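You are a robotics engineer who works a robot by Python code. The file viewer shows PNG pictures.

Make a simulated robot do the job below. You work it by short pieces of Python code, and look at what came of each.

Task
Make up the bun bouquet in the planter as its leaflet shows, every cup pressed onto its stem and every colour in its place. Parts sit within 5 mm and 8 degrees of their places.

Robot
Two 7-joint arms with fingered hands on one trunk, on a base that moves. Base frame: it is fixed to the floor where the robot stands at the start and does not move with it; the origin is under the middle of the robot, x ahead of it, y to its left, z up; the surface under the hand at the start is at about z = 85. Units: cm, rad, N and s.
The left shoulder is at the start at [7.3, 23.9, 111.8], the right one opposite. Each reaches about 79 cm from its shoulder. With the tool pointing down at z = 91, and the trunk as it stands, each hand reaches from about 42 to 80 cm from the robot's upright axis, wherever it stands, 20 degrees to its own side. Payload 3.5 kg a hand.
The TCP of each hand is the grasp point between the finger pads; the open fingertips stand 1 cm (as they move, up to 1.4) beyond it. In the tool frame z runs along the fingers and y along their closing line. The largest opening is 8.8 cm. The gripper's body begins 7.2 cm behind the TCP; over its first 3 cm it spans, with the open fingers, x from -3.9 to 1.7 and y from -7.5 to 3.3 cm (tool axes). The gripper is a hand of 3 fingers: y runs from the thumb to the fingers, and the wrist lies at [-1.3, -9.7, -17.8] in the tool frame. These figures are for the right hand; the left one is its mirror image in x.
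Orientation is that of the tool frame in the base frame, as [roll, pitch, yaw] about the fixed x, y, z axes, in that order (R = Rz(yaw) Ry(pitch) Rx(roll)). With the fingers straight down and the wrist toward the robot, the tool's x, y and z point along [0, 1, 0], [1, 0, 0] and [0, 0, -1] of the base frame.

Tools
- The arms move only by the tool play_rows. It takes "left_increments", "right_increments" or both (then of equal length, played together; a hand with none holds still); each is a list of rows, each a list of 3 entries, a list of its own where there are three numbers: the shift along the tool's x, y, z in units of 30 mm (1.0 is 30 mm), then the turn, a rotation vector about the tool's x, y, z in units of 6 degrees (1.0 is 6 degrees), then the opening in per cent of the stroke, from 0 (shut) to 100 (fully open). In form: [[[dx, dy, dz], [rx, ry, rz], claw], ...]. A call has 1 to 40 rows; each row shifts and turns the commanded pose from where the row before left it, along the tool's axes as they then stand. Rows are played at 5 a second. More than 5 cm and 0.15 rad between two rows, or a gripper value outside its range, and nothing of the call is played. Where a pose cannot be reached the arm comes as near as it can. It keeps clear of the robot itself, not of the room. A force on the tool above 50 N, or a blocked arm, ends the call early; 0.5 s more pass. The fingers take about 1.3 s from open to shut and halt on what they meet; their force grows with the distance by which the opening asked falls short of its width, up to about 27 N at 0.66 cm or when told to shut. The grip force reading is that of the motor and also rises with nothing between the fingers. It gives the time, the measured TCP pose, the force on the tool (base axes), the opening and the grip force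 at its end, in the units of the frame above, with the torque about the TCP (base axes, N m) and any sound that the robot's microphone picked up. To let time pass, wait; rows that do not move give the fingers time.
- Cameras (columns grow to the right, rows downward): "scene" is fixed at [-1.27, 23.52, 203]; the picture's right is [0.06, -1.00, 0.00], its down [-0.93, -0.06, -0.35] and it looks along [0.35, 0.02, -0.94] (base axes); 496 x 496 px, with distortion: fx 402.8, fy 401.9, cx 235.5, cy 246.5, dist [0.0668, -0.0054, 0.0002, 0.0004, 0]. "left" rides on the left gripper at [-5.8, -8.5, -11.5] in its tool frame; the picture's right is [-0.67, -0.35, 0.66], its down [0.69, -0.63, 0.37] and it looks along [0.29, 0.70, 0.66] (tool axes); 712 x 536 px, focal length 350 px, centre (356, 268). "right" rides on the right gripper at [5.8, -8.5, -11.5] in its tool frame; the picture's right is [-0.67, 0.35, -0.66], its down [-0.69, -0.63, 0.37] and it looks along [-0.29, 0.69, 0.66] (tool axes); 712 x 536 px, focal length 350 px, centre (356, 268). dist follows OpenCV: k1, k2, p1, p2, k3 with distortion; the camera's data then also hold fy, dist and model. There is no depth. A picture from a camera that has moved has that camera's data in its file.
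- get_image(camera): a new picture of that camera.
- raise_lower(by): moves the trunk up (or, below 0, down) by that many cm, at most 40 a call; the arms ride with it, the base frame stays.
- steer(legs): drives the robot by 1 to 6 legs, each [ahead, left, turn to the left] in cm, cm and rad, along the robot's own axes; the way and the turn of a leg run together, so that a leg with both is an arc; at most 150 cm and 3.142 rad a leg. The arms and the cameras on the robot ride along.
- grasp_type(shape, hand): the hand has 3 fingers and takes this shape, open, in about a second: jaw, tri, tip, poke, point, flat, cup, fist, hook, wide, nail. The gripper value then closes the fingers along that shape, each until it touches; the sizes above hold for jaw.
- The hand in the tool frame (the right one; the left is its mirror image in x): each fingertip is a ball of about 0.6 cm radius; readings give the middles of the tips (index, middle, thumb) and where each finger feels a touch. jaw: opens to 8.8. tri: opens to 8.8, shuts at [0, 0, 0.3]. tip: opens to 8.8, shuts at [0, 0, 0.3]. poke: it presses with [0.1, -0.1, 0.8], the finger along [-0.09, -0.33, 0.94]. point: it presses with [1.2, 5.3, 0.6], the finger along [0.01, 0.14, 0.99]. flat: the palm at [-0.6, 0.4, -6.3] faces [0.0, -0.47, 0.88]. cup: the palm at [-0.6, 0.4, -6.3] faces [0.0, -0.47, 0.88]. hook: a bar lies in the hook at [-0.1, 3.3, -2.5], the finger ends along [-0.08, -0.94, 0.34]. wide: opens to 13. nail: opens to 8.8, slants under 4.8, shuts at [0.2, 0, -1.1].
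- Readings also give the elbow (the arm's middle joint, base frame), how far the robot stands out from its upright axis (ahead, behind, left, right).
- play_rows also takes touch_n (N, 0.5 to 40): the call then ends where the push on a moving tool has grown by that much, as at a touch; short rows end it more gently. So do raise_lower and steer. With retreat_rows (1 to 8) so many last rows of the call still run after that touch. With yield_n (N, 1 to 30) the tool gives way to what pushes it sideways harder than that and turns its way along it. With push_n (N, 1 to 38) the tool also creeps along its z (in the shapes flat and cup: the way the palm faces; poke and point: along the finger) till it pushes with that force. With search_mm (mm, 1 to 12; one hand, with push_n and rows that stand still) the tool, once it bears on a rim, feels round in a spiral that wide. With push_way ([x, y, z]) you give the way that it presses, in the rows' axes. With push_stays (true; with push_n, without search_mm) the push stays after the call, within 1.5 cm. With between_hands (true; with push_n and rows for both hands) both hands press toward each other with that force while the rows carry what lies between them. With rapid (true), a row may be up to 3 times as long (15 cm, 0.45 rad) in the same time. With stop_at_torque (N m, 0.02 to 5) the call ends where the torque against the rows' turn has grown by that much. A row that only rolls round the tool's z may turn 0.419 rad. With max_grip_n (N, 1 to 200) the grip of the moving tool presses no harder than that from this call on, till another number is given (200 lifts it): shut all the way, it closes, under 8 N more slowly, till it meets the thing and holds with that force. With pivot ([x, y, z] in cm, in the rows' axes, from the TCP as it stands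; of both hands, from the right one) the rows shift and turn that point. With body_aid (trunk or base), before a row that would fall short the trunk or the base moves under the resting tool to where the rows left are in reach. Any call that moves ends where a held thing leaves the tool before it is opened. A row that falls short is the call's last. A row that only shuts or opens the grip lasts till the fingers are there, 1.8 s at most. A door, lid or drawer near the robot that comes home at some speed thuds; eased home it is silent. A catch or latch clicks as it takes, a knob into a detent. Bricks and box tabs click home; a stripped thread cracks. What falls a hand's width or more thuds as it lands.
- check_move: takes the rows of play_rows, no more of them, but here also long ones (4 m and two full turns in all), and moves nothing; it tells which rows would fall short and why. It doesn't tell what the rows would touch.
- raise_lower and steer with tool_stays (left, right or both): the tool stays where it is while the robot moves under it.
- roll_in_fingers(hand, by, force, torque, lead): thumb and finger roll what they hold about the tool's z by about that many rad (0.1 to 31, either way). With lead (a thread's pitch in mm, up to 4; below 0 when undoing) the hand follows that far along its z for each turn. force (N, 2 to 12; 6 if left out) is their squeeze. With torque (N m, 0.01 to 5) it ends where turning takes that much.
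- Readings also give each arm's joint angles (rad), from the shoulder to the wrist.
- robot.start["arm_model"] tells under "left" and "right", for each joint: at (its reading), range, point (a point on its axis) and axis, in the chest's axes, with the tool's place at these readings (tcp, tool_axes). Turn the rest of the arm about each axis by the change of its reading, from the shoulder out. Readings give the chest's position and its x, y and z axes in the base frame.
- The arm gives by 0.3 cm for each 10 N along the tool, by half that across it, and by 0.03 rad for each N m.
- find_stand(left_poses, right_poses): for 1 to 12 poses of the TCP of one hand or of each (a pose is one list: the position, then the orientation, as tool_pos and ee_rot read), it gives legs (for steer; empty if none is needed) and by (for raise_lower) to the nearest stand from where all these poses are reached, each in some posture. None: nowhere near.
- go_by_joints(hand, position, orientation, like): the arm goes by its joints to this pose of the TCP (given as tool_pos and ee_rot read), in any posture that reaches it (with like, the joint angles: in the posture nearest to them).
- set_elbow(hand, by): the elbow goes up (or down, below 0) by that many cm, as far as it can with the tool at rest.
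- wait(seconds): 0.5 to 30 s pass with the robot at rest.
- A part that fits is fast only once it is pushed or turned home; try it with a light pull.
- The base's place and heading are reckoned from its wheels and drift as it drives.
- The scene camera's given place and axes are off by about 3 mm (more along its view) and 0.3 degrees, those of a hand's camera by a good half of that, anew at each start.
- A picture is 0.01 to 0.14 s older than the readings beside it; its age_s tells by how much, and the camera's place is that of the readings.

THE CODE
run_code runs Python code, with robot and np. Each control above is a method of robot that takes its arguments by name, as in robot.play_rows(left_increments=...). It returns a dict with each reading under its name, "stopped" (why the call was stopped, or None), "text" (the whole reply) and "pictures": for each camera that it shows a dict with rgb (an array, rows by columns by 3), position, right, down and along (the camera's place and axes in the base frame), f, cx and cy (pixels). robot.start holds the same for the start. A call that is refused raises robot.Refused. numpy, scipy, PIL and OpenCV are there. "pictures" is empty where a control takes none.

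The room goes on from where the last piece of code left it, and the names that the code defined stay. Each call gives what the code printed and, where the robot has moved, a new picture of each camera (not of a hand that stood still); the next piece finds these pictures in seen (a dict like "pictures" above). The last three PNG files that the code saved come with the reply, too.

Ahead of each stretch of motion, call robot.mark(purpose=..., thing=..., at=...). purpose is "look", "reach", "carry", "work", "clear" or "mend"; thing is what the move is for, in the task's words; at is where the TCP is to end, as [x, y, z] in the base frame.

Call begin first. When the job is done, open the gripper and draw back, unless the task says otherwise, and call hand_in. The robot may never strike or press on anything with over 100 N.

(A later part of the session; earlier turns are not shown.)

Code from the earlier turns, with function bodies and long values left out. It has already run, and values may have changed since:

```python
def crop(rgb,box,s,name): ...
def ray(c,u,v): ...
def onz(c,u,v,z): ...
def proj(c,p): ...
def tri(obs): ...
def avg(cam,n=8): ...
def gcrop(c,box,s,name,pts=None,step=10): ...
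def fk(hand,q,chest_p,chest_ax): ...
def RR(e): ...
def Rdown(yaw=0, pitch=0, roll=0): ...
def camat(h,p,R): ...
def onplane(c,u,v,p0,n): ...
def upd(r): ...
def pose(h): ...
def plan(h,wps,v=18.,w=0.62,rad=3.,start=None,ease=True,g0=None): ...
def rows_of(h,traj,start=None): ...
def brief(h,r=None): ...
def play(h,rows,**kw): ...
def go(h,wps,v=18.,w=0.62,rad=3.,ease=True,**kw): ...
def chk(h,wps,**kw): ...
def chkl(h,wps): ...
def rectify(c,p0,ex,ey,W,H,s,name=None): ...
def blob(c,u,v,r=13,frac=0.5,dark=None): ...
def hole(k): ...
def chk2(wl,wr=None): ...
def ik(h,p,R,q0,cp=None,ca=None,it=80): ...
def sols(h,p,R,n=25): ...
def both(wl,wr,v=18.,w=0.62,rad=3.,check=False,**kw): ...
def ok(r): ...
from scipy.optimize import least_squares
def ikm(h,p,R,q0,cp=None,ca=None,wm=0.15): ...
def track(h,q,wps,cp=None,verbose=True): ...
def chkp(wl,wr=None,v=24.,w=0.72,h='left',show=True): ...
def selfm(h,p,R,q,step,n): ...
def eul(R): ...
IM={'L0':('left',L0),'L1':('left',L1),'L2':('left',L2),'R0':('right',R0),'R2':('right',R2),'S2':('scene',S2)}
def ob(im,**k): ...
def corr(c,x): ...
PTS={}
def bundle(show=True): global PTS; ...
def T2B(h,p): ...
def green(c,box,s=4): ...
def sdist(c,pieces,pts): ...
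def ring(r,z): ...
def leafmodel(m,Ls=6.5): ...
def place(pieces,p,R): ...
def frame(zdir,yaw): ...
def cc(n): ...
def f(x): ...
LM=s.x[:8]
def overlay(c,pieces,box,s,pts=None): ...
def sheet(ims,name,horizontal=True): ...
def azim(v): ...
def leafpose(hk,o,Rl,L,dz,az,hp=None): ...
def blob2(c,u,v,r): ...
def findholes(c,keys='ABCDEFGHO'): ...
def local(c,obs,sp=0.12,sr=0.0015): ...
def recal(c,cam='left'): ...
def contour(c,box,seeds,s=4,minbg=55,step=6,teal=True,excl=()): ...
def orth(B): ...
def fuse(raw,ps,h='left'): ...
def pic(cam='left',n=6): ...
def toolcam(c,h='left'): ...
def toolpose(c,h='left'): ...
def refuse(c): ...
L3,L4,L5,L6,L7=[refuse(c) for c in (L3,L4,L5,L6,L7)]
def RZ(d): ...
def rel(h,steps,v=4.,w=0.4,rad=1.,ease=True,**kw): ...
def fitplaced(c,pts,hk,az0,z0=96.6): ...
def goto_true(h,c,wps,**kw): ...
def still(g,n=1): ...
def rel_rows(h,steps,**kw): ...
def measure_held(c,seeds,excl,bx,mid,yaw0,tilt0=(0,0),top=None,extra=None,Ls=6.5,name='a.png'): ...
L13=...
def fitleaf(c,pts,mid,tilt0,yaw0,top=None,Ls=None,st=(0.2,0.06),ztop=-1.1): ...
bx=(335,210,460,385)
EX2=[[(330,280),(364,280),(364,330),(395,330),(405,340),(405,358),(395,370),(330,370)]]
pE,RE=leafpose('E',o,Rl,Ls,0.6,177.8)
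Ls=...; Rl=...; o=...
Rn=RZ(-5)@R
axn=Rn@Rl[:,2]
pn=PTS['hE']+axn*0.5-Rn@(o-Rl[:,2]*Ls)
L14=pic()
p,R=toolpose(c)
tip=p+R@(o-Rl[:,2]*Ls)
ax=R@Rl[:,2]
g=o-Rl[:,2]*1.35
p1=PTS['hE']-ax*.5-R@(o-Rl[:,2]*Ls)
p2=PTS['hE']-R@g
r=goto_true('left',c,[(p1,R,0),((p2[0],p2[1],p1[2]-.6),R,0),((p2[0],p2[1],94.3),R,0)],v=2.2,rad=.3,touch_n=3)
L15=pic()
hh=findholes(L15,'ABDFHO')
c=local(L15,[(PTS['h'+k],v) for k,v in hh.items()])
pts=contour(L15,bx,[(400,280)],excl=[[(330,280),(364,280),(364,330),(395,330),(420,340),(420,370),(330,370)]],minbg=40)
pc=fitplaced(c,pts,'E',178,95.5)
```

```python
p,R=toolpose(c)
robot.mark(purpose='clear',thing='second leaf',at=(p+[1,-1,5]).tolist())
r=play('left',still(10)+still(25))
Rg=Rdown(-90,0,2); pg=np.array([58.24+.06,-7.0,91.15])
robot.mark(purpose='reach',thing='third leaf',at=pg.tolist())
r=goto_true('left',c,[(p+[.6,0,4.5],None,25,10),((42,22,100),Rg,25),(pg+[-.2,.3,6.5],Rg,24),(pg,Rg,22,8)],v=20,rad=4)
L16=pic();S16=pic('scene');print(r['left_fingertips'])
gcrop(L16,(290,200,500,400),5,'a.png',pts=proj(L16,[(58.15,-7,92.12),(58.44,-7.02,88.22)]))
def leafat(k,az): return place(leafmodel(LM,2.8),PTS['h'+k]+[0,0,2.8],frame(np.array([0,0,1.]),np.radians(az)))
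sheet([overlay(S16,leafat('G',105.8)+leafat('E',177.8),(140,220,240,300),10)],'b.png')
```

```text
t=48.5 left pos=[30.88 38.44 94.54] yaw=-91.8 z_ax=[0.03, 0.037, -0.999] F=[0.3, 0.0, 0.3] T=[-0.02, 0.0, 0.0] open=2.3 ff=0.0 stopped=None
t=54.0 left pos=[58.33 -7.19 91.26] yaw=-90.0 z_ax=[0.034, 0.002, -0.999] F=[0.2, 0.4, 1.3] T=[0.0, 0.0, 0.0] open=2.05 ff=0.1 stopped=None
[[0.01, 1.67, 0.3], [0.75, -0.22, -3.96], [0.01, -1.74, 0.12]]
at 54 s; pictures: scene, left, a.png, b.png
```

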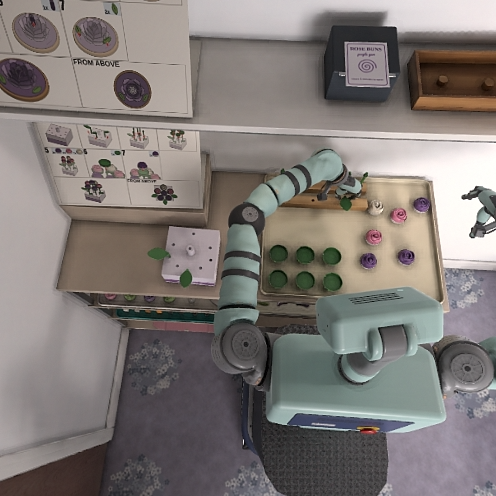

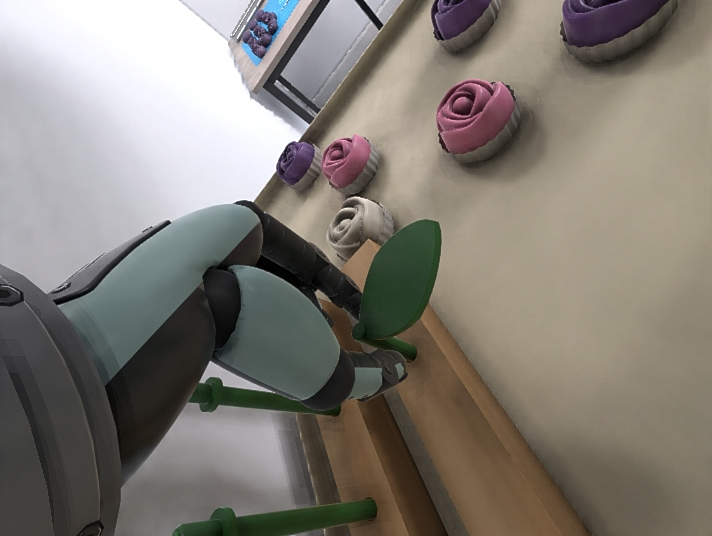

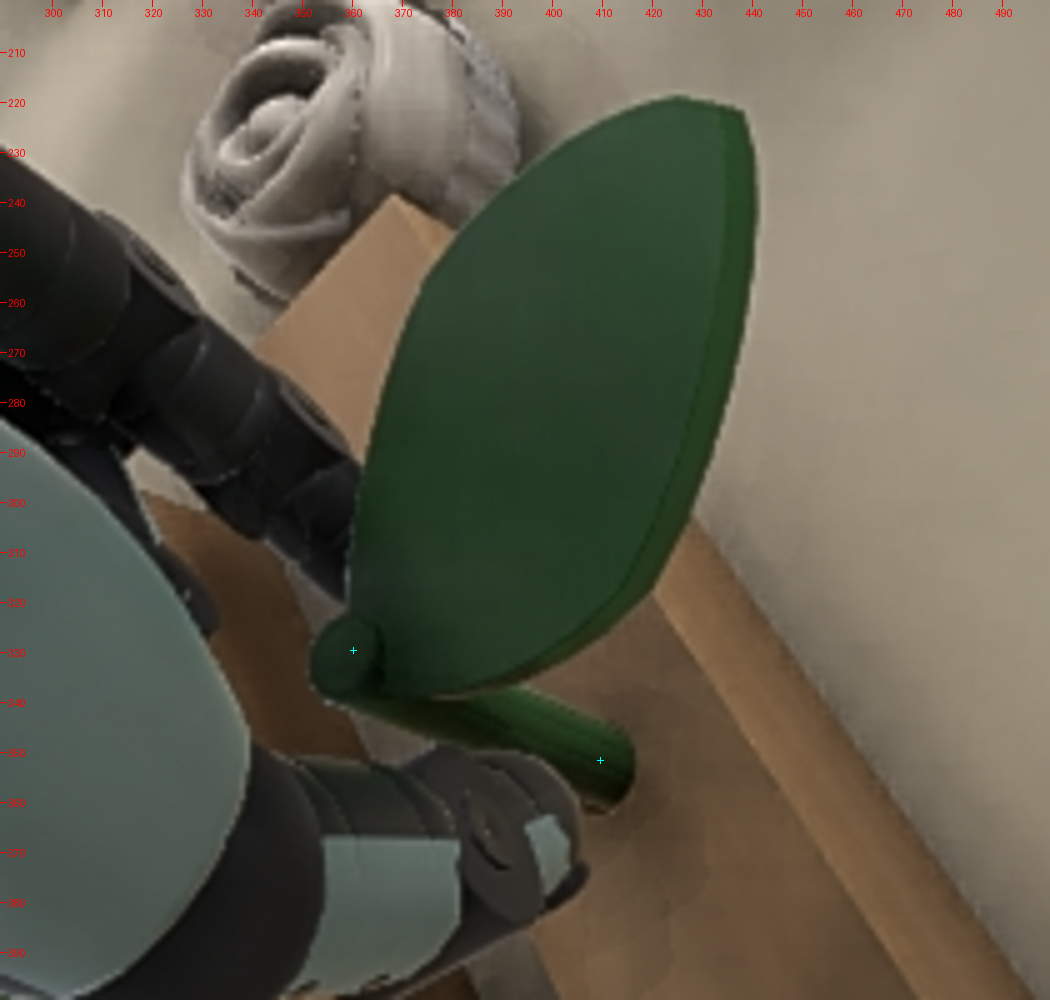

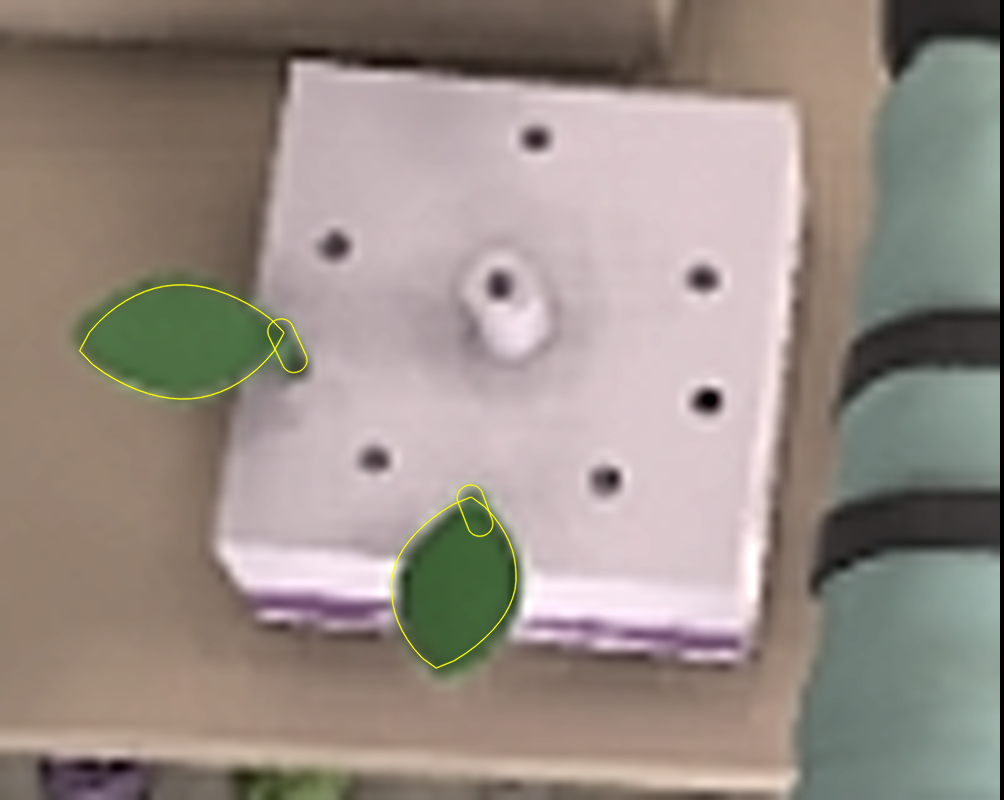

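```python
c=local(L16,[(np.array([58.15,-7,92.12]),(358.5,331)),(np.array([58.44,-7.02,88.22]),(409,352.7)),(PTS['s4b'],(370,508.5))])
p,R=toolpose(c); g=np.array([58.24,-7.005,90.9]); d=R.T@(g-p)-[-.05,-.05,.25];print(d)
r=play('left',[[(d/3).tolist(),[0,0,0],14]]+still(0),max_grip_n=10)
print(r['left_fingertips'],r.get('left_touch'))
L17=pic()
o,Rl,Ls=measure_held(L17,[(400,280)],[[(330,280),(362,280),(362,330),(395,332),(420,335),(420,370),(330,370)]],bx,(-.08,-.05,.25),np.pi,tilt0=(-.04,0))
```

```text
camera shift [-0.11  0.03  0.06] rot [-0.01 -0.01  0.02] res 0.75
[ 0.02 -0.19  0.11]
t=55.7 left pos=[58.35 -7.08 91.04] yaw=-90.0 z_ax=[0.034, 0.004, -0.999] F=[0.3, 0.6, 0.0] T=[-0.01, 0.0, 0.0] open=0.65 ff=9.7 stopped=None
[[-0.06, 0.7, 0.28], [0.69, -0.21, -4.47], [-0.02, -0.8, 0.19]] [[-0.11, 0.42, 0.25], None, [-0.1, -0.4, 0.22]]
top [-0.13 -0.09 -1.09] tilt [-1.68 -0.56] yaw 177.6 L 6.50 bottom [ 0.06 -0.03  5.4 ] cost 3.8
at 56 s; pictures: scene, left, a.png
```

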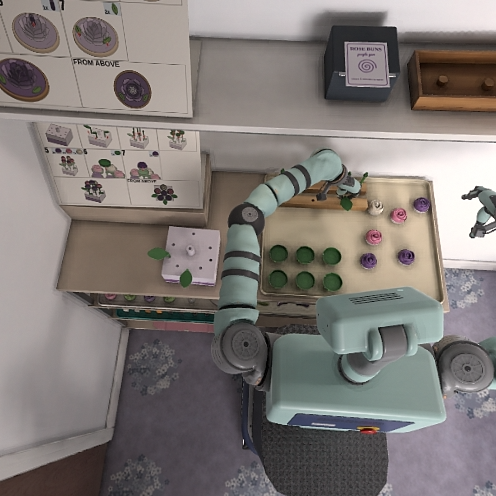

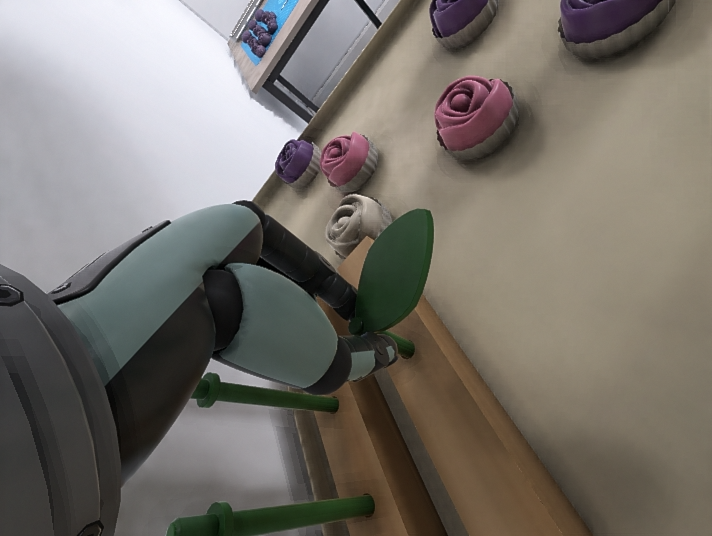

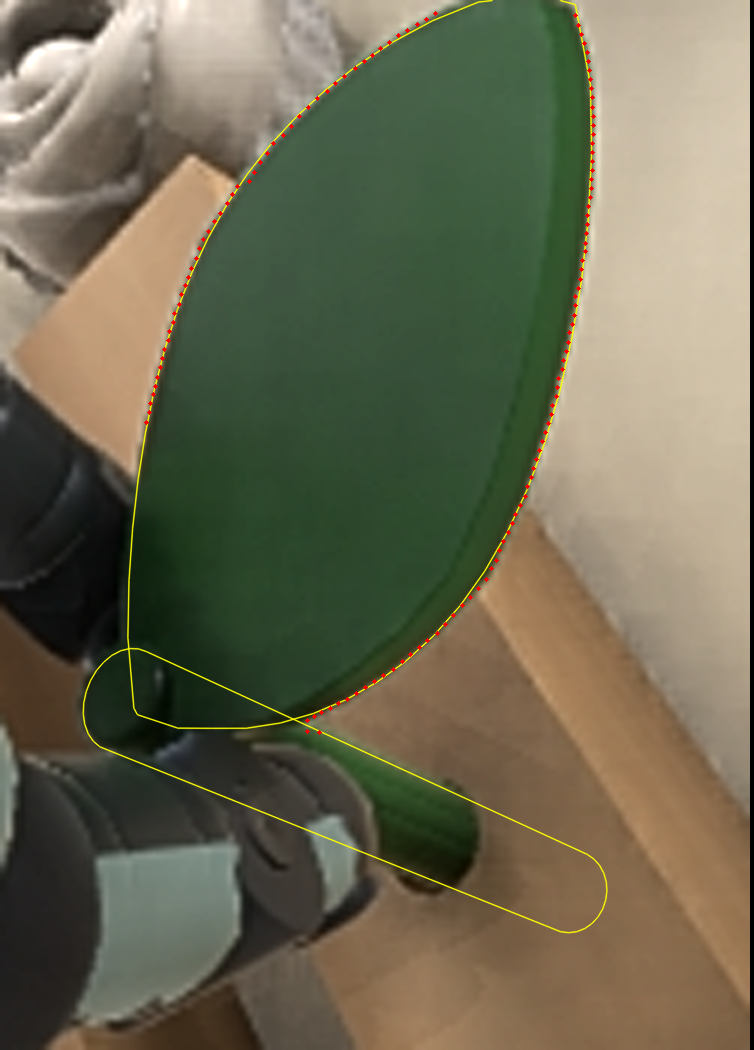

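```python
pC,RC=leafpose('C',o,Rl,Ls,0.9,-110.2);print(pC,azim(RC[:,1]),RC[:,2])
p,R=toolpose(L17)
robot.mark(purpose='carry',thing='third leaf',at=pC.tolist())
r=goto_true('left',L17,[(p+[-.35,0,4.6],None,0,9),((50,6,100),Rdown(-70),0),((37,27,100),RC,0),(pC,RC,0,10)],v=18,rad=4)
print(r['left_fingertips'],r.get('left_touch'),r['left_joint angles']); L18=pic()
bx=(335,195,470,385)
hh=findholes(L18);print(hh);c=local(L18,[(PTS['h'+k],v) for k,v in hh.items()]);p,R=toolpose(c)
o,Rl,Ls=measure_held(L18,[(400,280),(412,353)],EX2,bx,(-.06,-.05,.25),np.pi,tilt0=(-.04,0))
print('tip - hole',p+R@(o-Rl[:,2]*Ls)-PTS['hC'],'axis',R@Rl[:,2],'az',azim(R@Rl[:,0]))
```

```text
[35.21 32.52 99.11] -22.599139946332976 [-0.02 -0.02 -1.  ]
t=60.3 left pos=[35.1  32.72 98.9 ] yaw=-22.6 z_ax=[-0.022, -0.026, -0.999] F=[-0.2, -0.6, 0.1] T=[0.01, -0.01, 0.03] open=0.61 ff=5.0 stopped=None
[[-0.08, 0.74, 0.28], [0.69, -0.28, -4.95], [-0.02, -0.8, 0.19]] [[-0.14, 0.45, 0.23], None, [-0.03, -0.41, 0.25]] [2.51, 2.339, -2.262, 2.484, 1.845, -1.227, 0.616]
{'D': array([450.23, 431.03]), 'H': array([298.45, 478.37]), 'O': array([325.76, 419.91])}
camera shift [-0.07  0.05  0.01] rot [-0.01  0.    0.01] res 0.11
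top [-0.11 -0.04 -1.11] tilt [-3.83  1.2 ] yaw 181.3 L 6.55 bottom [ 0.33 -0.17  5.42] cost 4.6
tip - hole [-0.15  0.55  0.69] axis [ 0.02 -0.04  1.  ] az -114.10466827858332
at 60 s; pictures: scene, left, a.png
```

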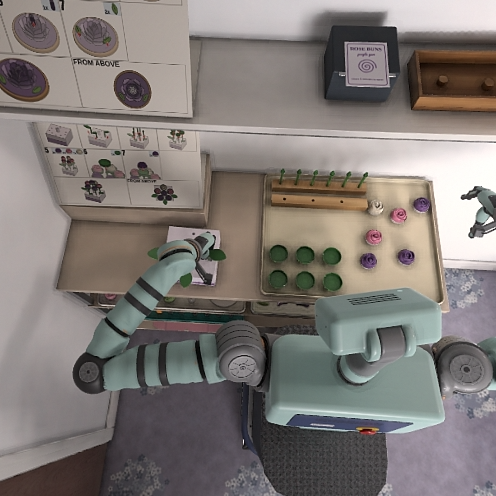

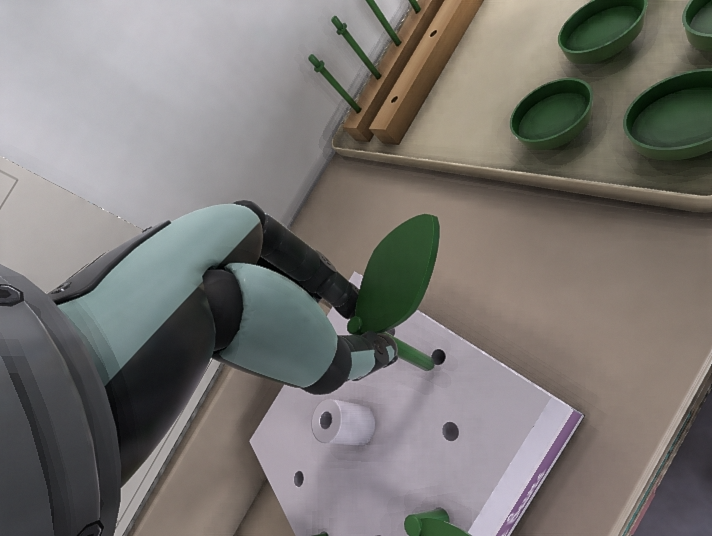

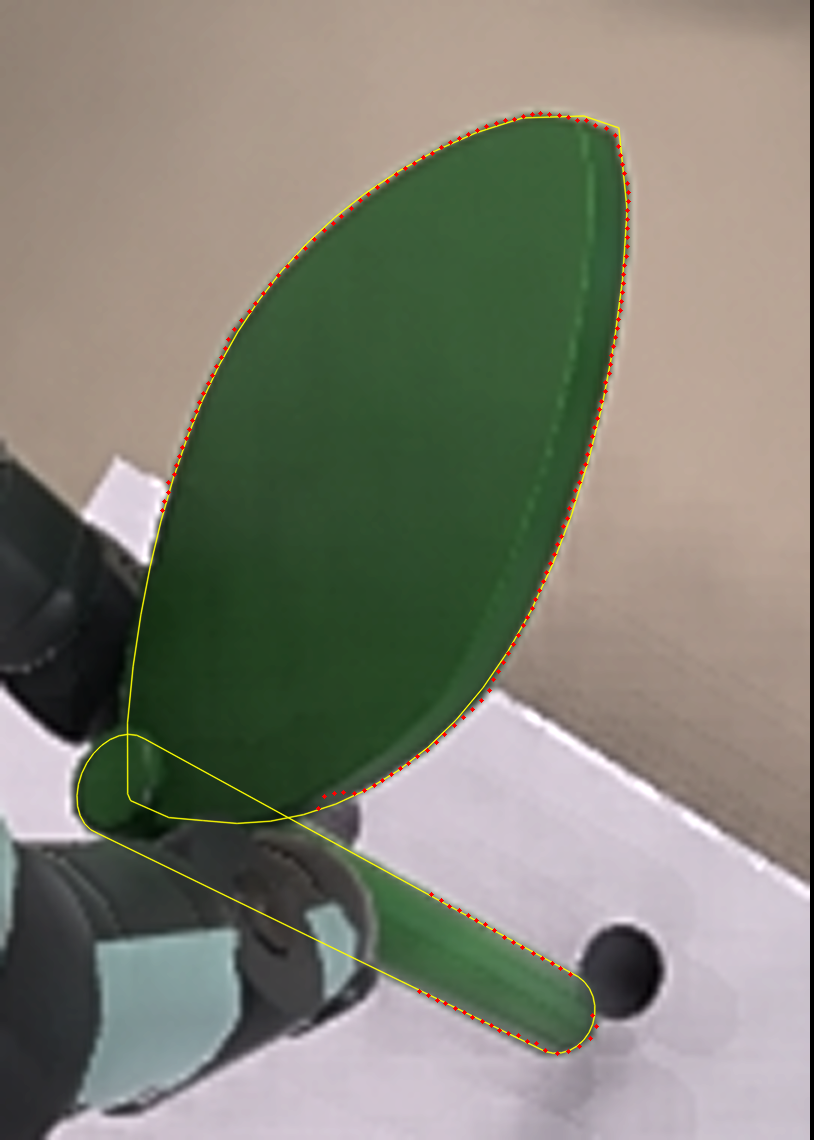

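```python
c=local(L18,[(PTS['h'+k],v) for k,v in hh.items()]+[(PTS['hC'],(438.3,356.4))])
pC,RC=leafpose('C',o,Rl,Ls,0.45,-110.2)
robot.mark(purpose='carry',thing='third leaf',at=(pC-[0,0,4.2]).tolist())
r=goto_true('left',c,[(pC,RC,0),(pC-[0,0,4.35],RC,0)],v=2.3,w=.2,rad=.15,touch_n=3)
L19=pic();print(r['left_fingertips'],r.get('left_touch'))
hh=findholes(L19,'ABDFHO');c=local(L19,[(PTS['h'+k],v) for k,v in hh.items()])
pts=contour(L19,bx,[(400,280)],excl=[[(330,280),(364,280),(364,325),(395,325),(420,340),(420,370),(330,370)]],minbg=40)
pc=fitplaced(c,pts,'C',-110,95.5)
sheet([overlay(c,pc,bx,5,pts)],'a.png')
```

```text
camera shift [-0.06  0.06 -0.  ] rot [-0.01  0.    0.02] res 0.13
t=63.8 left pos=[35.15 32.48 94.57] yaw=-18.8 z_ax=[-0.004, -0.068, -0.998] F=[-0.6, -0.3, 0.0] T=[-0.01, -0.04, -0.01] open=0.43 ff=6.0 stopped=stopped in row 14 (left hand): the force on the tool changed by as much as was asked; the commanded pose now lies on the row's line, as far along as the tool got
[[-0.15, 0.75, 0.29], [0.72, -0.17, -4.78], [-0.06, -0.83, 0.26]] [[-0.06, 0.39, 0.3], None, [0.02, -0.41, 0.34]]
camera shift [-0.07 -0.03  0.05] rot [-0.   -0.01  0.01] res 0.19
C tilt [-0.23  0.22] az -110.4 height 2.90 cost 4.0
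at 64 s; pictures: scene, left, a.png
```

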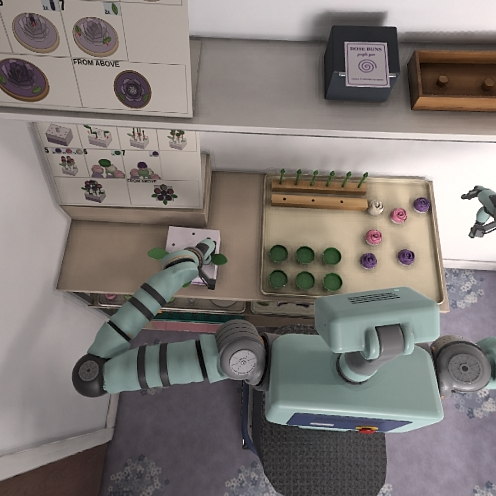

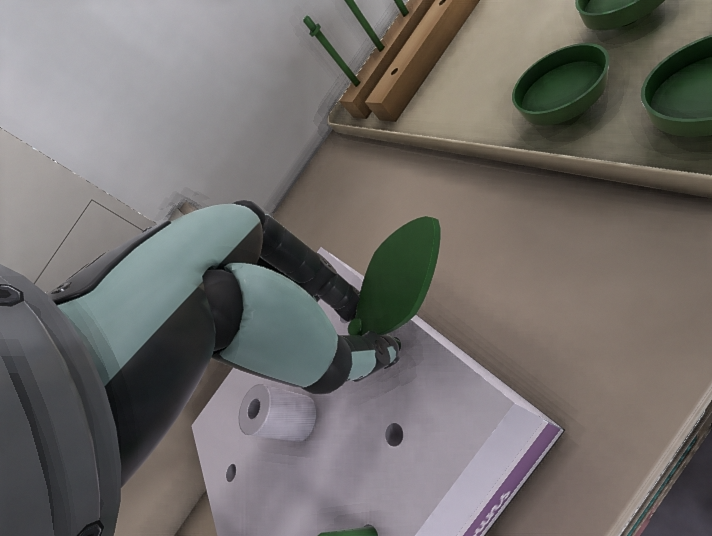

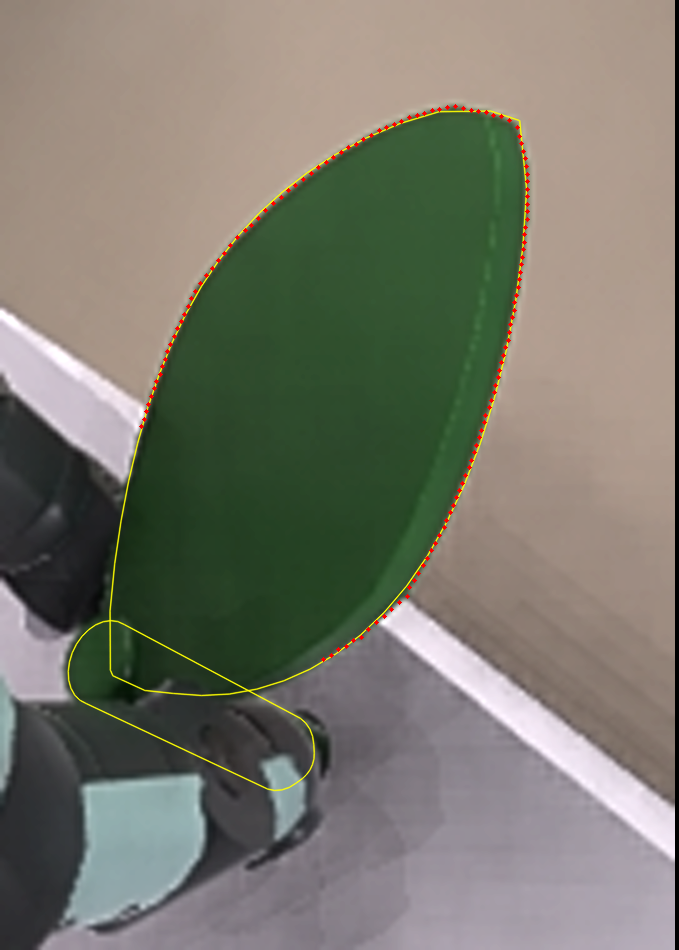

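```python
p,R=toolpose(c)
robot.mark(purpose='clear',thing='third leaf',at=(p+[.3,.8,5]).tolist())
r=play('left',still(10)+still(25))
Rn=Rdown(-68); pn=np.array([38.05,47.65,96.75])
robot.mark(purpose='reach',thing='first leaf, to true its heading',at=pn.tolist())
r=goto_true('left',c,[(p+[.3,.7,4.6],None,25,10),(pn+[.4,-1,2.6],Rn,4),(pn,Rn,2,7)],v=16,rad=2)
L20=pic();print(r['left_fingertips'],r['left_joint angles'])
gcrop(L20,(300,200,540,440),4.5,'a.png')
```

```text
t=66.0 left pos=[35.19 32.35 94.67] yaw=-18.8 z_ax=[-0.003, -0.067, -0.998] F=[-0.3, 0.3, 0.1] T=[-0.01, -0.02, -0.02] open=2.06 ff=0.1 stopped=None
t=69.4 left pos=[38.1  47.48 96.81] yaw=-67.8 z_ax=[0.004, 0.002, -1.0] F=[0.2, 0.4, 0.4] T=[-0.01, 0.0, -0.01] open=0.02 ff=0.0 stopped=None
[[-0.06, 0.69, 0.44], [0.85, -0.33, -3.97], [-0.01, -0.71, 0.29]] [2.257, 2.075, -2.297, 1.689, 2.803, -1.426, -1.007]
at 69 s; pictures: scene, left, a.png
```

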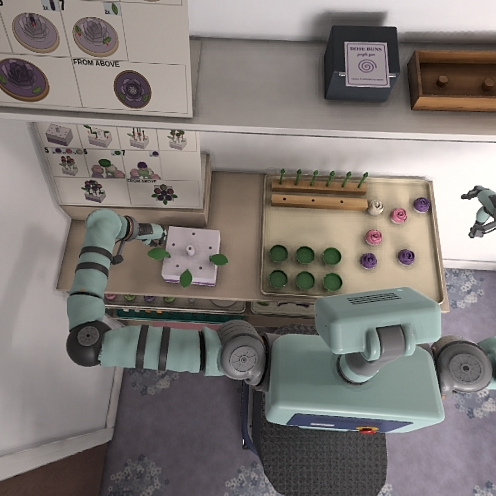

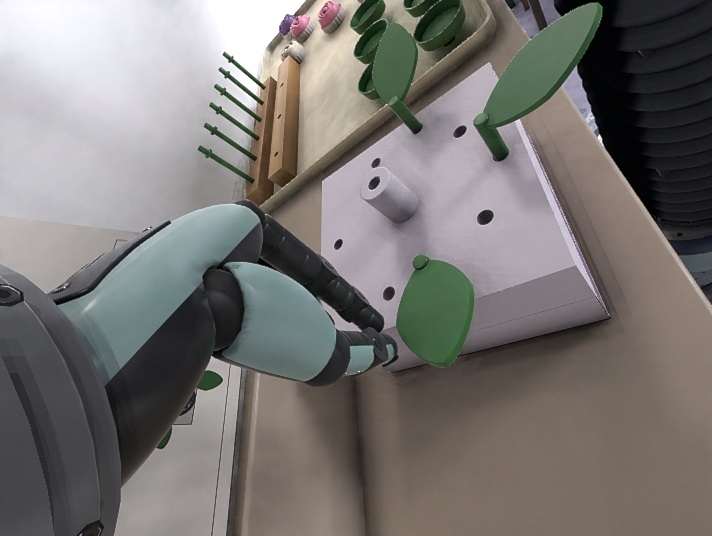

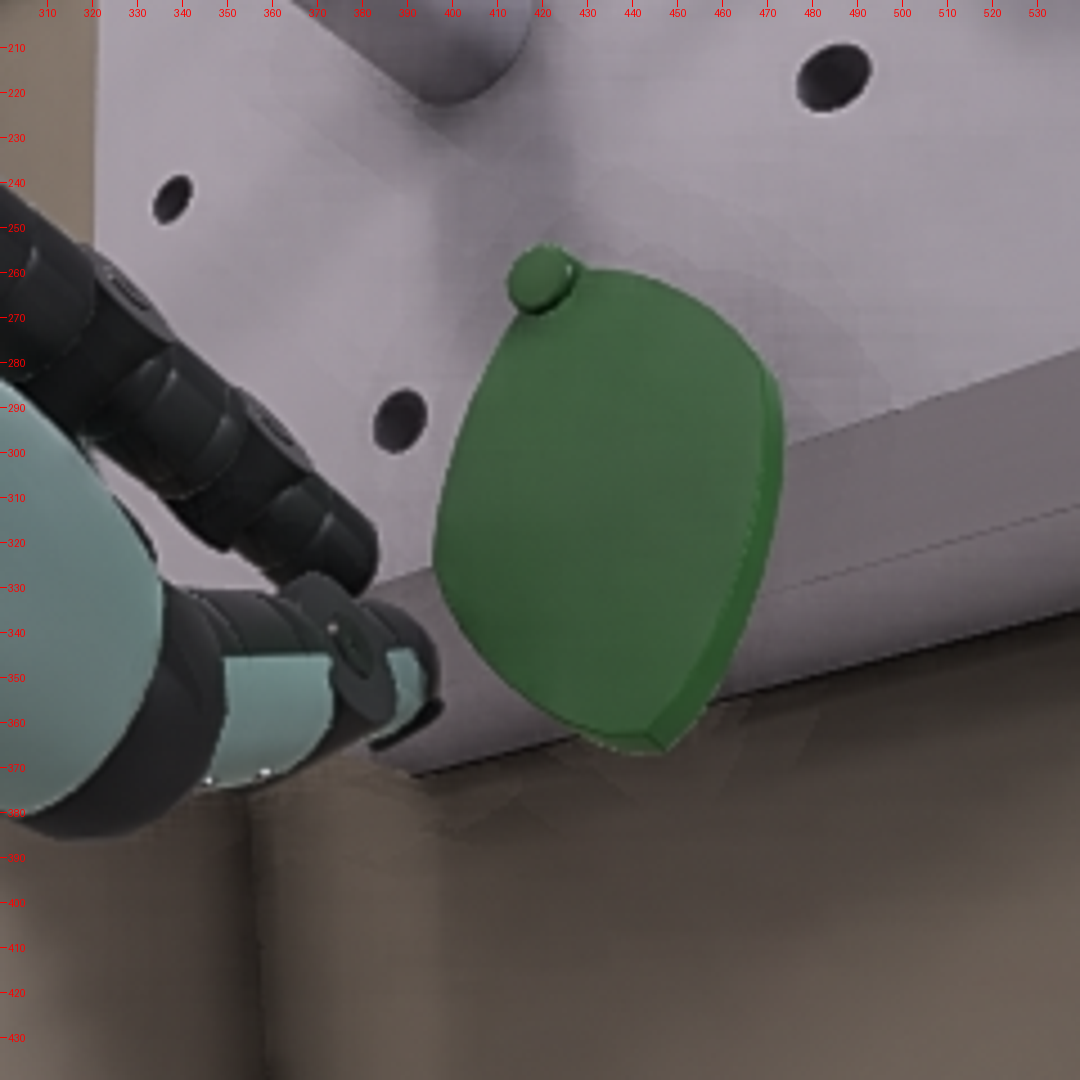

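```python
hh=findholes(L20,'ABDFHO');IM['L20']=('left',L20['raw']);ob('L20',**{'h'+k:v for k,v in hh.items()});bundle();L20=recal(L20)
c=local(L20,[(PTS['h'+k],v) for k,v in hh.items()]);p,R=toolpose(c)
bG=(385,245,485,378)
pts=contour(L20,bG,[(435,310)],minbg=30);pcG=fitplaced(c,pts,'G',100,95.6);i1=overlay(c,pcG,bG,5,pts)
bE=(465,0,612,165);pts=contour(L20,bE,[(540,70)],minbg=40);pc=fitplaced(c,pts,'E',178,95.6);i2=overlay(c,pc,bE,4,pts)
bC=(365,15,430,140);pts=contour(L20,bC,[(397,65)],minbg=60,excl=[[(360,10),(392,10),(380,60),(385,105),(360,105)]]);pc=fitplaced(c,pts,'C',-110,95.6);i3=overlay(c,pc,bC,5,pts)
sheet([i1,i2,i3],'a.png')
for nm,t in (('index',(-.06,.62,.5)),('thumb',(-.01,-.65,.4))):
    q=p+R@np.array(t); d=np.linalg.norm(pcG[0]-q,axis=1); print(nm,q,'nearest blade point',pcG[0][d.argmin()],'%.2f'%d.min())
```

```text
left [ 0.02  0.07 -0.09] [ 0.21  0.2  -0.12]
right [ 0.13 -0.15  0.12] [-0.02  0.08  0.15]
scene [ 0.07  0.08 -0.29] [-0.16  0.22  0.13]
L0 rms 0.25 max 0.62 [-0.07  0.01 -0.01] [ 0.02 -0.04 -0.  ]
L1 rms 0.21 max 0.76 [ 0.01 -0.01 -0.  ] [-0.01  0.02 -0.03]
L2 rms 0.34 max 0.70 [ 0. -0. -0.] [-0.03 -0.03  0.  ]
R0 rms 0.36 max 1.07 [-0.03 -0.01 -0.01] [ 0.02 -0.06 -0.02]
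R2 rms 0.19 max 0.35 [0.04 0.   0.02] [-0.03  0.11  0.04]
S2 rms 0.11 max 0.27 [ 0.  0. -0.] [-0.01  0.01  0.01]
L3 rms 0.36 max 0.60 [-0.    0.04  0.09] [ 0.02  0.01 -0.01]
L6 rms 0.09 max 0.20 [ 0.01 -0.01 -0.02] [-0.01  0.01 -0.03]
L7 rms 0.12 max 0.41 [ 0.01 -0.08  0.  ] [0.05 0.02 0.03]
L11 rms 0.18 max 0.30 [ 0.    0.   -0.01] [-0.    0.01  0.01]
L20 rms 0.08 max 0.16 [ 0.01  0.02 -0.  ] [-0.02  0.01  0.01]
hA [42.97 38.12 92.92]; hB [38.81 32.86 92.91]; hC [35.08 32.44 92.92]; hD [32.53 35.18 92.92]; hE [30.97 38.6  92.91]; hF [32.8  41.88 92.91]; hG [35.57 44.41 92.91]; hH [39.25 43.69 92.91]; hO [37.26 38.34 95.92]; l1b [58.44 10.93 88.21]; l1t [58.17 10.94 92.11]; l2t [58.18  1.97 92.11]; l3t [58.11 -6.95 92.17]; pFL [45.19 45.65 92.7 ]; pFR [44.5  30.55 92.84]; pNL [30.08 46.07 93.  ]; r1 [62.46 14.87 88.22]; r2 [59.93 14.89 88.18]; r3 [57.06 14.91 88.2 ]; r4 [65.44 14.76 88.21]; r5 [ 59.71 -14.95  88.21]; r6 [ 65.15 -15.03  88.2 ]; s1b [63.96 12.42 88.2 ]; s1t [63.91 12.4  96.82]; s2b [63.95  7.42 88.2 ]; s2t [63.87  7.43 96.8 ]; s3b [63.93  2.45 88.21]; s4b [63.9  -2.53 88.2 ]; s4t [63.78 -2.53 96.9 ]; s5b [63.88 -7.54 88.2 ]; s5t [63.77 -7.49 96.87]; s6b [ 63.87 -12.48  88.21]; s6t [ 63.76 -12.47  96.9 ]; 
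camera shift [-0.01  0.02 -0.01] rot [-0.01 -0.    0.  ] res 0.13
G tilt [-1.41  1.91] az 100.1 height 3.01 cost 9.8
Traceback (most recent call last):
  File "code50", line 6, in <module>
    bE=(465,0,612,165);pts=contour(L20,bE,[(540,70)],minbg=40);pc=fitplaced(c,pts,'E',178,95.6);i2=overlay(c,pc,bE,4,pts)
                                                                  ~~~~~~~~~^^^^^^^^^^^^^^^^^^^^
  File "code35", line 11, in fitplaced
    s=least_squares(lambda x:np.r_[sdist(c,place(leafmodel(LM,x[3]),*mk(x)),pts)/.7/np.sqrt(max(1,len(pts)/25)),x[:2]/.04,x[4:]/.05],[0,0,np.radians(az0),z0-hp[2],0,0],loss='soft_l1')
  File "code35", line 11, in <lambda>
    s=least_squares(lambda x:np.r_[sdist(c,place(leafmodel(LM,x[3]),*mk(x)),pts)/.7/np.sqrt(max(1,len(pts)/25)),x[:2]/.04,x[4:]/.05],[0,0,np.radians(az0),z0-hp[2],0,0],loss='soft_l1')
                                   ~~~~~^^^^^^^^^^^^^^^^^^^^^^^^^^^^^^^^^^^^^^^^
  File "code27", line 24, in sdist
    w=pts[:,None]-a[None];t=np.clip((w*e).sum(2)/L,0,1);dist=np.linalg.norm(w-t[...,None]*e,axis=2).min(1)
      ~~~~~~~~~~~^~~~~~~~
ValueError: operands could not be broadcast together with shapes (0,1) (1,44,2)
at 69 s; pictures: none, as the robot has not moved
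```

```python
ims=[i1]
try:
    pts=contour(L20,bE,[(540,70),(490,135),(520,100)],minbg=40);print(len(pts));pc=fitplaced(c,pts,'E',178,95.6);ims.append(overlay(c,pc,bE,4,pts))
except Exception as e: print('E',e); ims.append(overlay(c,leafat('E',177.8),bE,4))
bC=(365,15,430,140)
try:
    pts=contour(L20,bC,[(397,65),(405,115)],minbg=60,excl=[[(360,10),(392,10),(380,60),(385,105),(360,105)]]);pc=fitplaced(c,pts,'C',-110,95.6);ims.append(overlay(c,pc,bC,5,pts))
except Exception as e: print('C',e); ims.append(overlay(c,leafat('C',-110.2),bC,5))
sheet(ims,'a.png')
for nm,t in (('index',(-.06,.62,.5)),('thumb',(-.01,-.65,.4))):
    q=p+R@np.array(t); d=np.linalg.norm(pcG[0]-q,axis=1); print(nm,q,'nearest blade point',pcG[0][d.argmin()],'%.2f'%d.min())
```

```text
142
E tilt [-0.61  0.68] az 176.1 height 2.96 cost 7.4
C tilt [ 1.28 -4.17] az -112.5 height 2.72 cost 117.3
index [38.28 46.91 96.2 ] nearest blade point [36.64 47.12 96.26] 1.65
thumb [37.84 48.1  96.3 ] nearest blade point [36.6  47.66 96.45] 1.33
at 69 s; pictures: a.png
```

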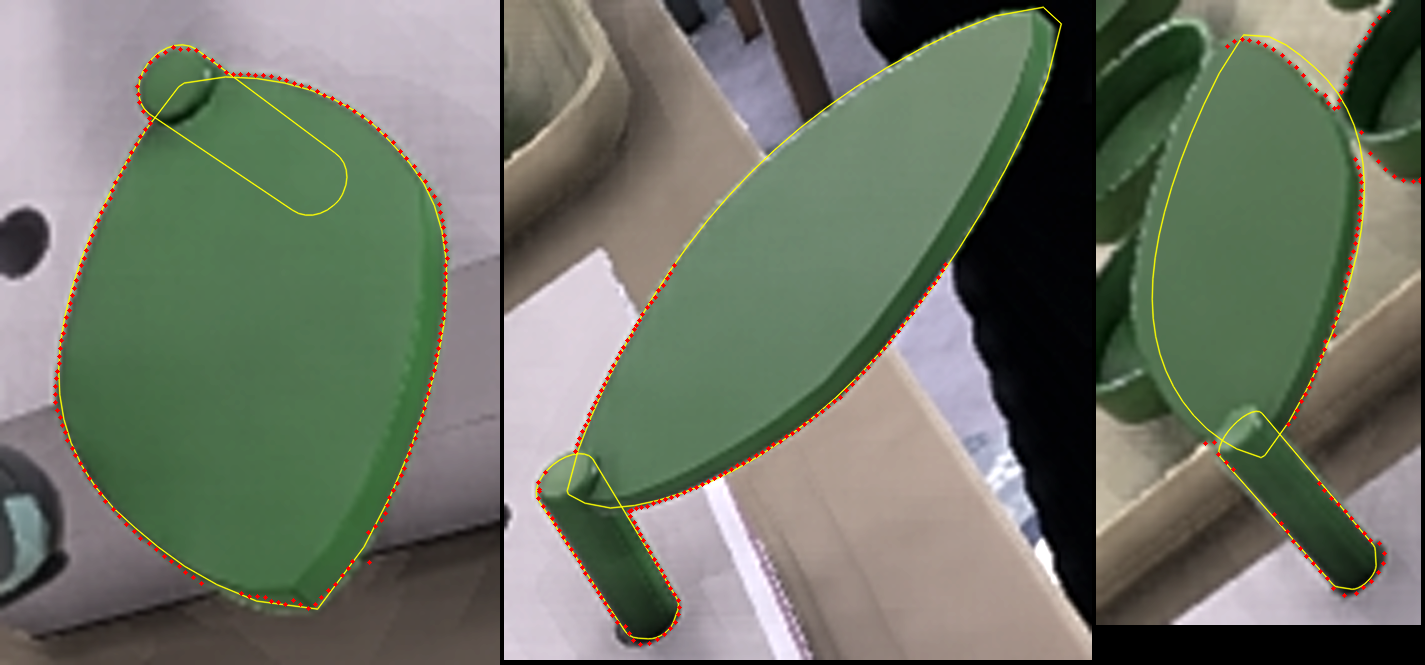

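```python
u=np.array([np.cos(np.radians(193)),np.sin(np.radians(193)),0])
robot.mark(purpose='work',thing='first leaf, to true its heading',at=(pose('left')[0]+u*.9).tolist())
r=rel('left',[(u*.85,None,2)],v=1.2)
def chkG():
    global c,p,R,L21
    L21=pic();hh=findholes(L21,'ABDFHO');c=local(L21,[(PTS['h'+k],v) for k,v in hh.items()]);p,R=toolpose(c)
    b=(365,245,485,385);pts=contour(L21,b,[(425,315)],minbg=30,excl=[[(360,305),(388,305),(404,345),(404,365),(360,375)]]);pc=fitplaced(c,pts,'G',102,95.9);sheet([overlay(c,pc,b,6,pts)],'a.png')
    q=p+R@np.array((-.01,-.65,.4));print(p,'thumb gap',np.linalg.norm(pc[0]-q,axis=1).min())
chkG()
```

```text
t=70.9 left pos=[37.24 47.26 96.66] yaw=-67.8 z_ax=[0.004, 0.002, -1.0] F=[0.0, 0.0, 0.0] T=[0.02, 0.0, -0.01] open=0.02 ff=0.1 stopped=None
camera shift [0.04 0.08 0.05] rot [-0.03 -0.01 -0.01] res 0.18
G tilt [-2.29  2.42] az 106.7 height 2.96 cost 8.5
[37.28 47.28 96.72] thumb gap 0.8724631534947448
at 71 s; pictures: scene, left, a.png
```

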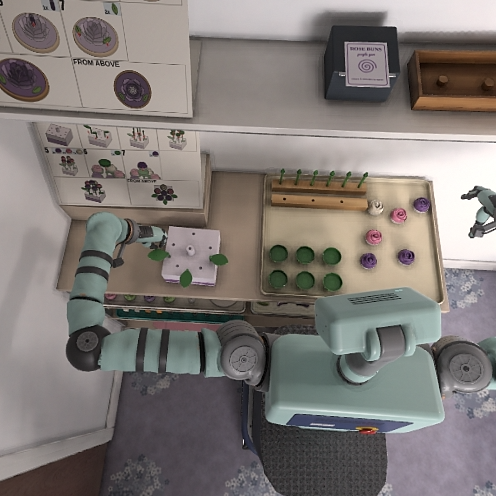

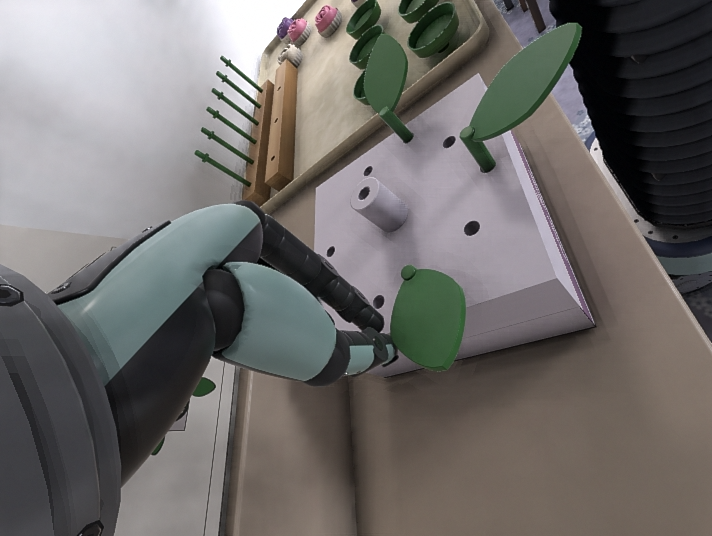

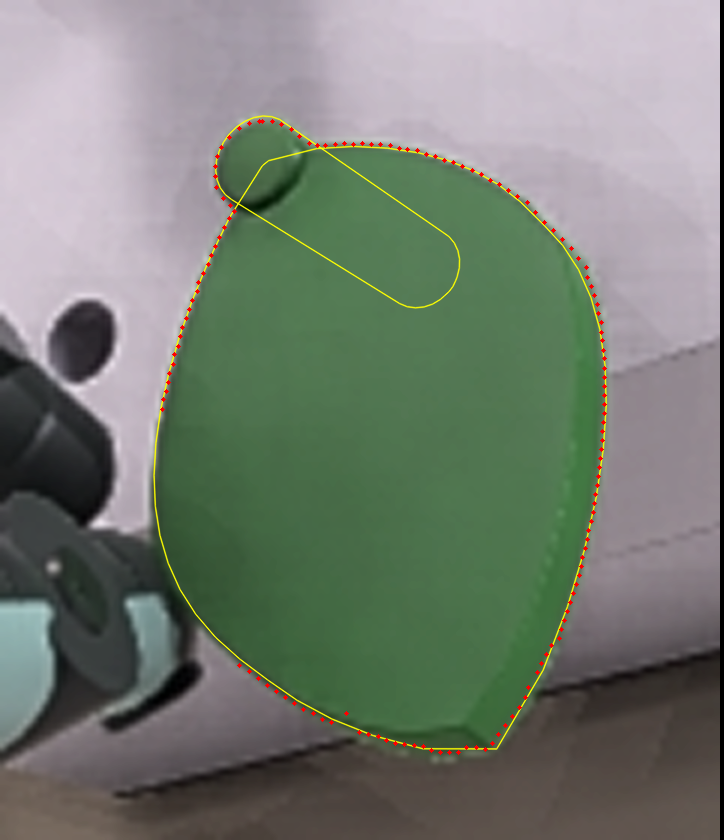

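```python
def stemmodel(m,L):
    rp,hp,rc,hc,rs=m
    return [np.r_[ring(rp-.1,0),ring(rp,-.12),ring(rp,-hp)],np.r_[ring(rc,-hp),ring(rc,-hp-hc)],np.r_[ring(rs,-hp),ring(rs,-L+.2),ring(rs-.12,-L)]]
views=[]
for c_,b,seed,ex in [(cc('L2'),(520,238,590,312),(555,280),[[(560,295),(590,280),(590,312),(560,312)]]),(cc('L3'),(345,115,440,215),(410,185),[[(425,180),(445,180),(445,220),(425,220)]]),(recal(L5),(485,212,570,302),(530,260),[[(540,285),(570,270),(570,302),(540,302)]]),(recal(L19),(298,10,365,92),(335,55),[[(345,75),(365,65),(365,92),(345,92)]]),(recal(L18),(303,48,368,118),(335,87),[[(350,103),(368,95),(368,118),(350,118)]])]:
    pts=contour(c_,b,[seed],minbg=50,excl=ex,step=4);views.append((c_,pts,b));print(len(pts))
def f(x):
    pc=place(stemmodel(x[:5],8.6),x[5:8],frame(np.array([x[8],x[9],1]),0))
    return np.concatenate([sdist(c_,pc,pts+x[10+2*i:12+2*i])/.5 for i,(c_,pts,_) in enumerate(views)]+[x[10:]/.3,(x[5:8]-PTS['s1t'])/.03])
s=least_squares(f,np.r_[.4,1.2,.75,.3,.36,PTS['s1t'],0,0,np.zeros(10)],loss='soft_l1');print(s.x.round(3).tolist());SM=s.x[:5]
pc=place(stemmodel(s.x[:5],8.6),s.x[5:8],frame(np.array([s.x[8],s.x[9],1]),0))
sheet([overlay(c_,pc,b,5,pts) for c_,pts,b in views[:3]],'a.png')
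```

```text
98
171
130
123
107
[0.372, 1.225, 0.666, 0.315, 0.346, 63.934, 12.438, 96.782, -0.002, -0.0, -0.035, -0.294, -0.255, -0.013, 1.046, 0.73, -0.92, -0.988, 0.067, 0.05]
at 71 s; pictures: a.png
```

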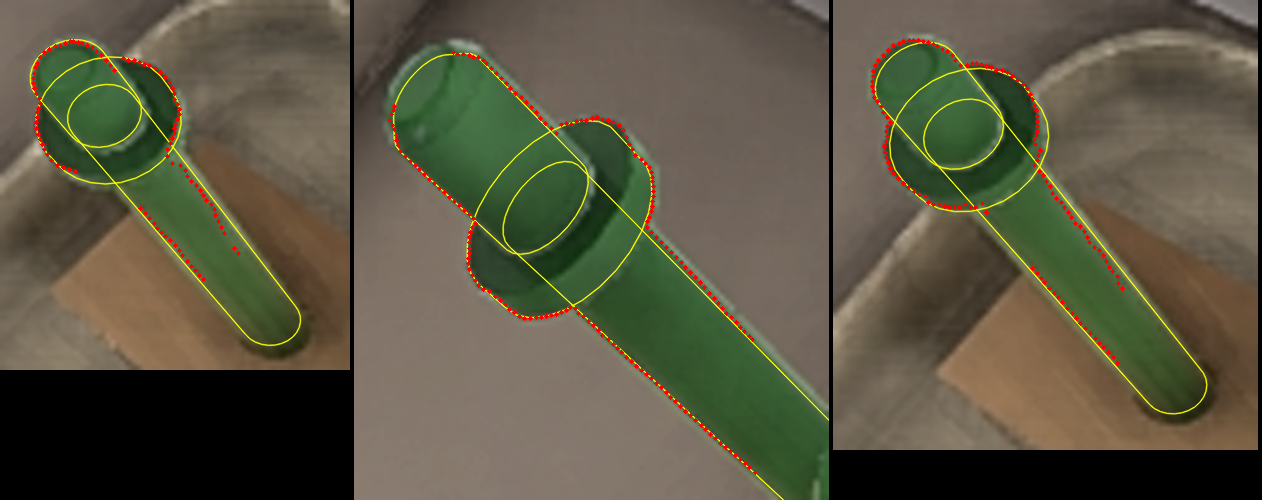

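```python
SM=np.array([.39,1.2,.69,.3,.37]);SL=11.2
SP={i:np.array([x,y]) for i,(x,y) in enumerate([(63.93,12.42),(63.9,7.43),(63.88,2.45),(63.83,-2.53),(63.81,-7.51),(63.8,-12.48)],1)}
ZS=96.82;ZG=94.25
Rs=Rdown(-30); pg=np.r_[SP[1],ZG]
robot.mark(purpose='reach',thing='first stem',at=pg.tolist())
r=goto_true('left',c,[(p+[1.6,.2,.3],None,2,6),((41,44,100.5),Rdown(-62),10),((46,29,101.5),Rdown(-40),30),(pg+[-.3,.2,6.5],Rs,30),(pg,Rs,28,8)],v=20,rad=3)
L22=pic();print(r['left_fingertips'],r['left_joint angles'])
def stemat(xy,zt,L=8.6): return place(stemmodel(SM,L),np.r_[xy,zt],np.eye(3))
sheet([overlay(L22,stemat(SP[1],ZS)+stemat(SP[2],ZS),(290,170,520,420),4)],'a.png')
```

```text
t=75.6 left pos=[63.71 12.43 94.3 ] yaw=-30.3 z_ax=[-0.006, 0.001, -1.0] F=[-0.3, 0.8, 0.1] T=[0.02, -0.03, -0.02] open=2.44 ff=0.1 stopped=None
[[-0.05, 1.82, 0.45], [0.85, -0.33, -3.97], [0.0, -1.97, 0.36]] [2.065, 0.869, -2.117, 1.452, 2.007, -0.499, 0.51]
at 76 s; pictures: scene, left, a.png
```

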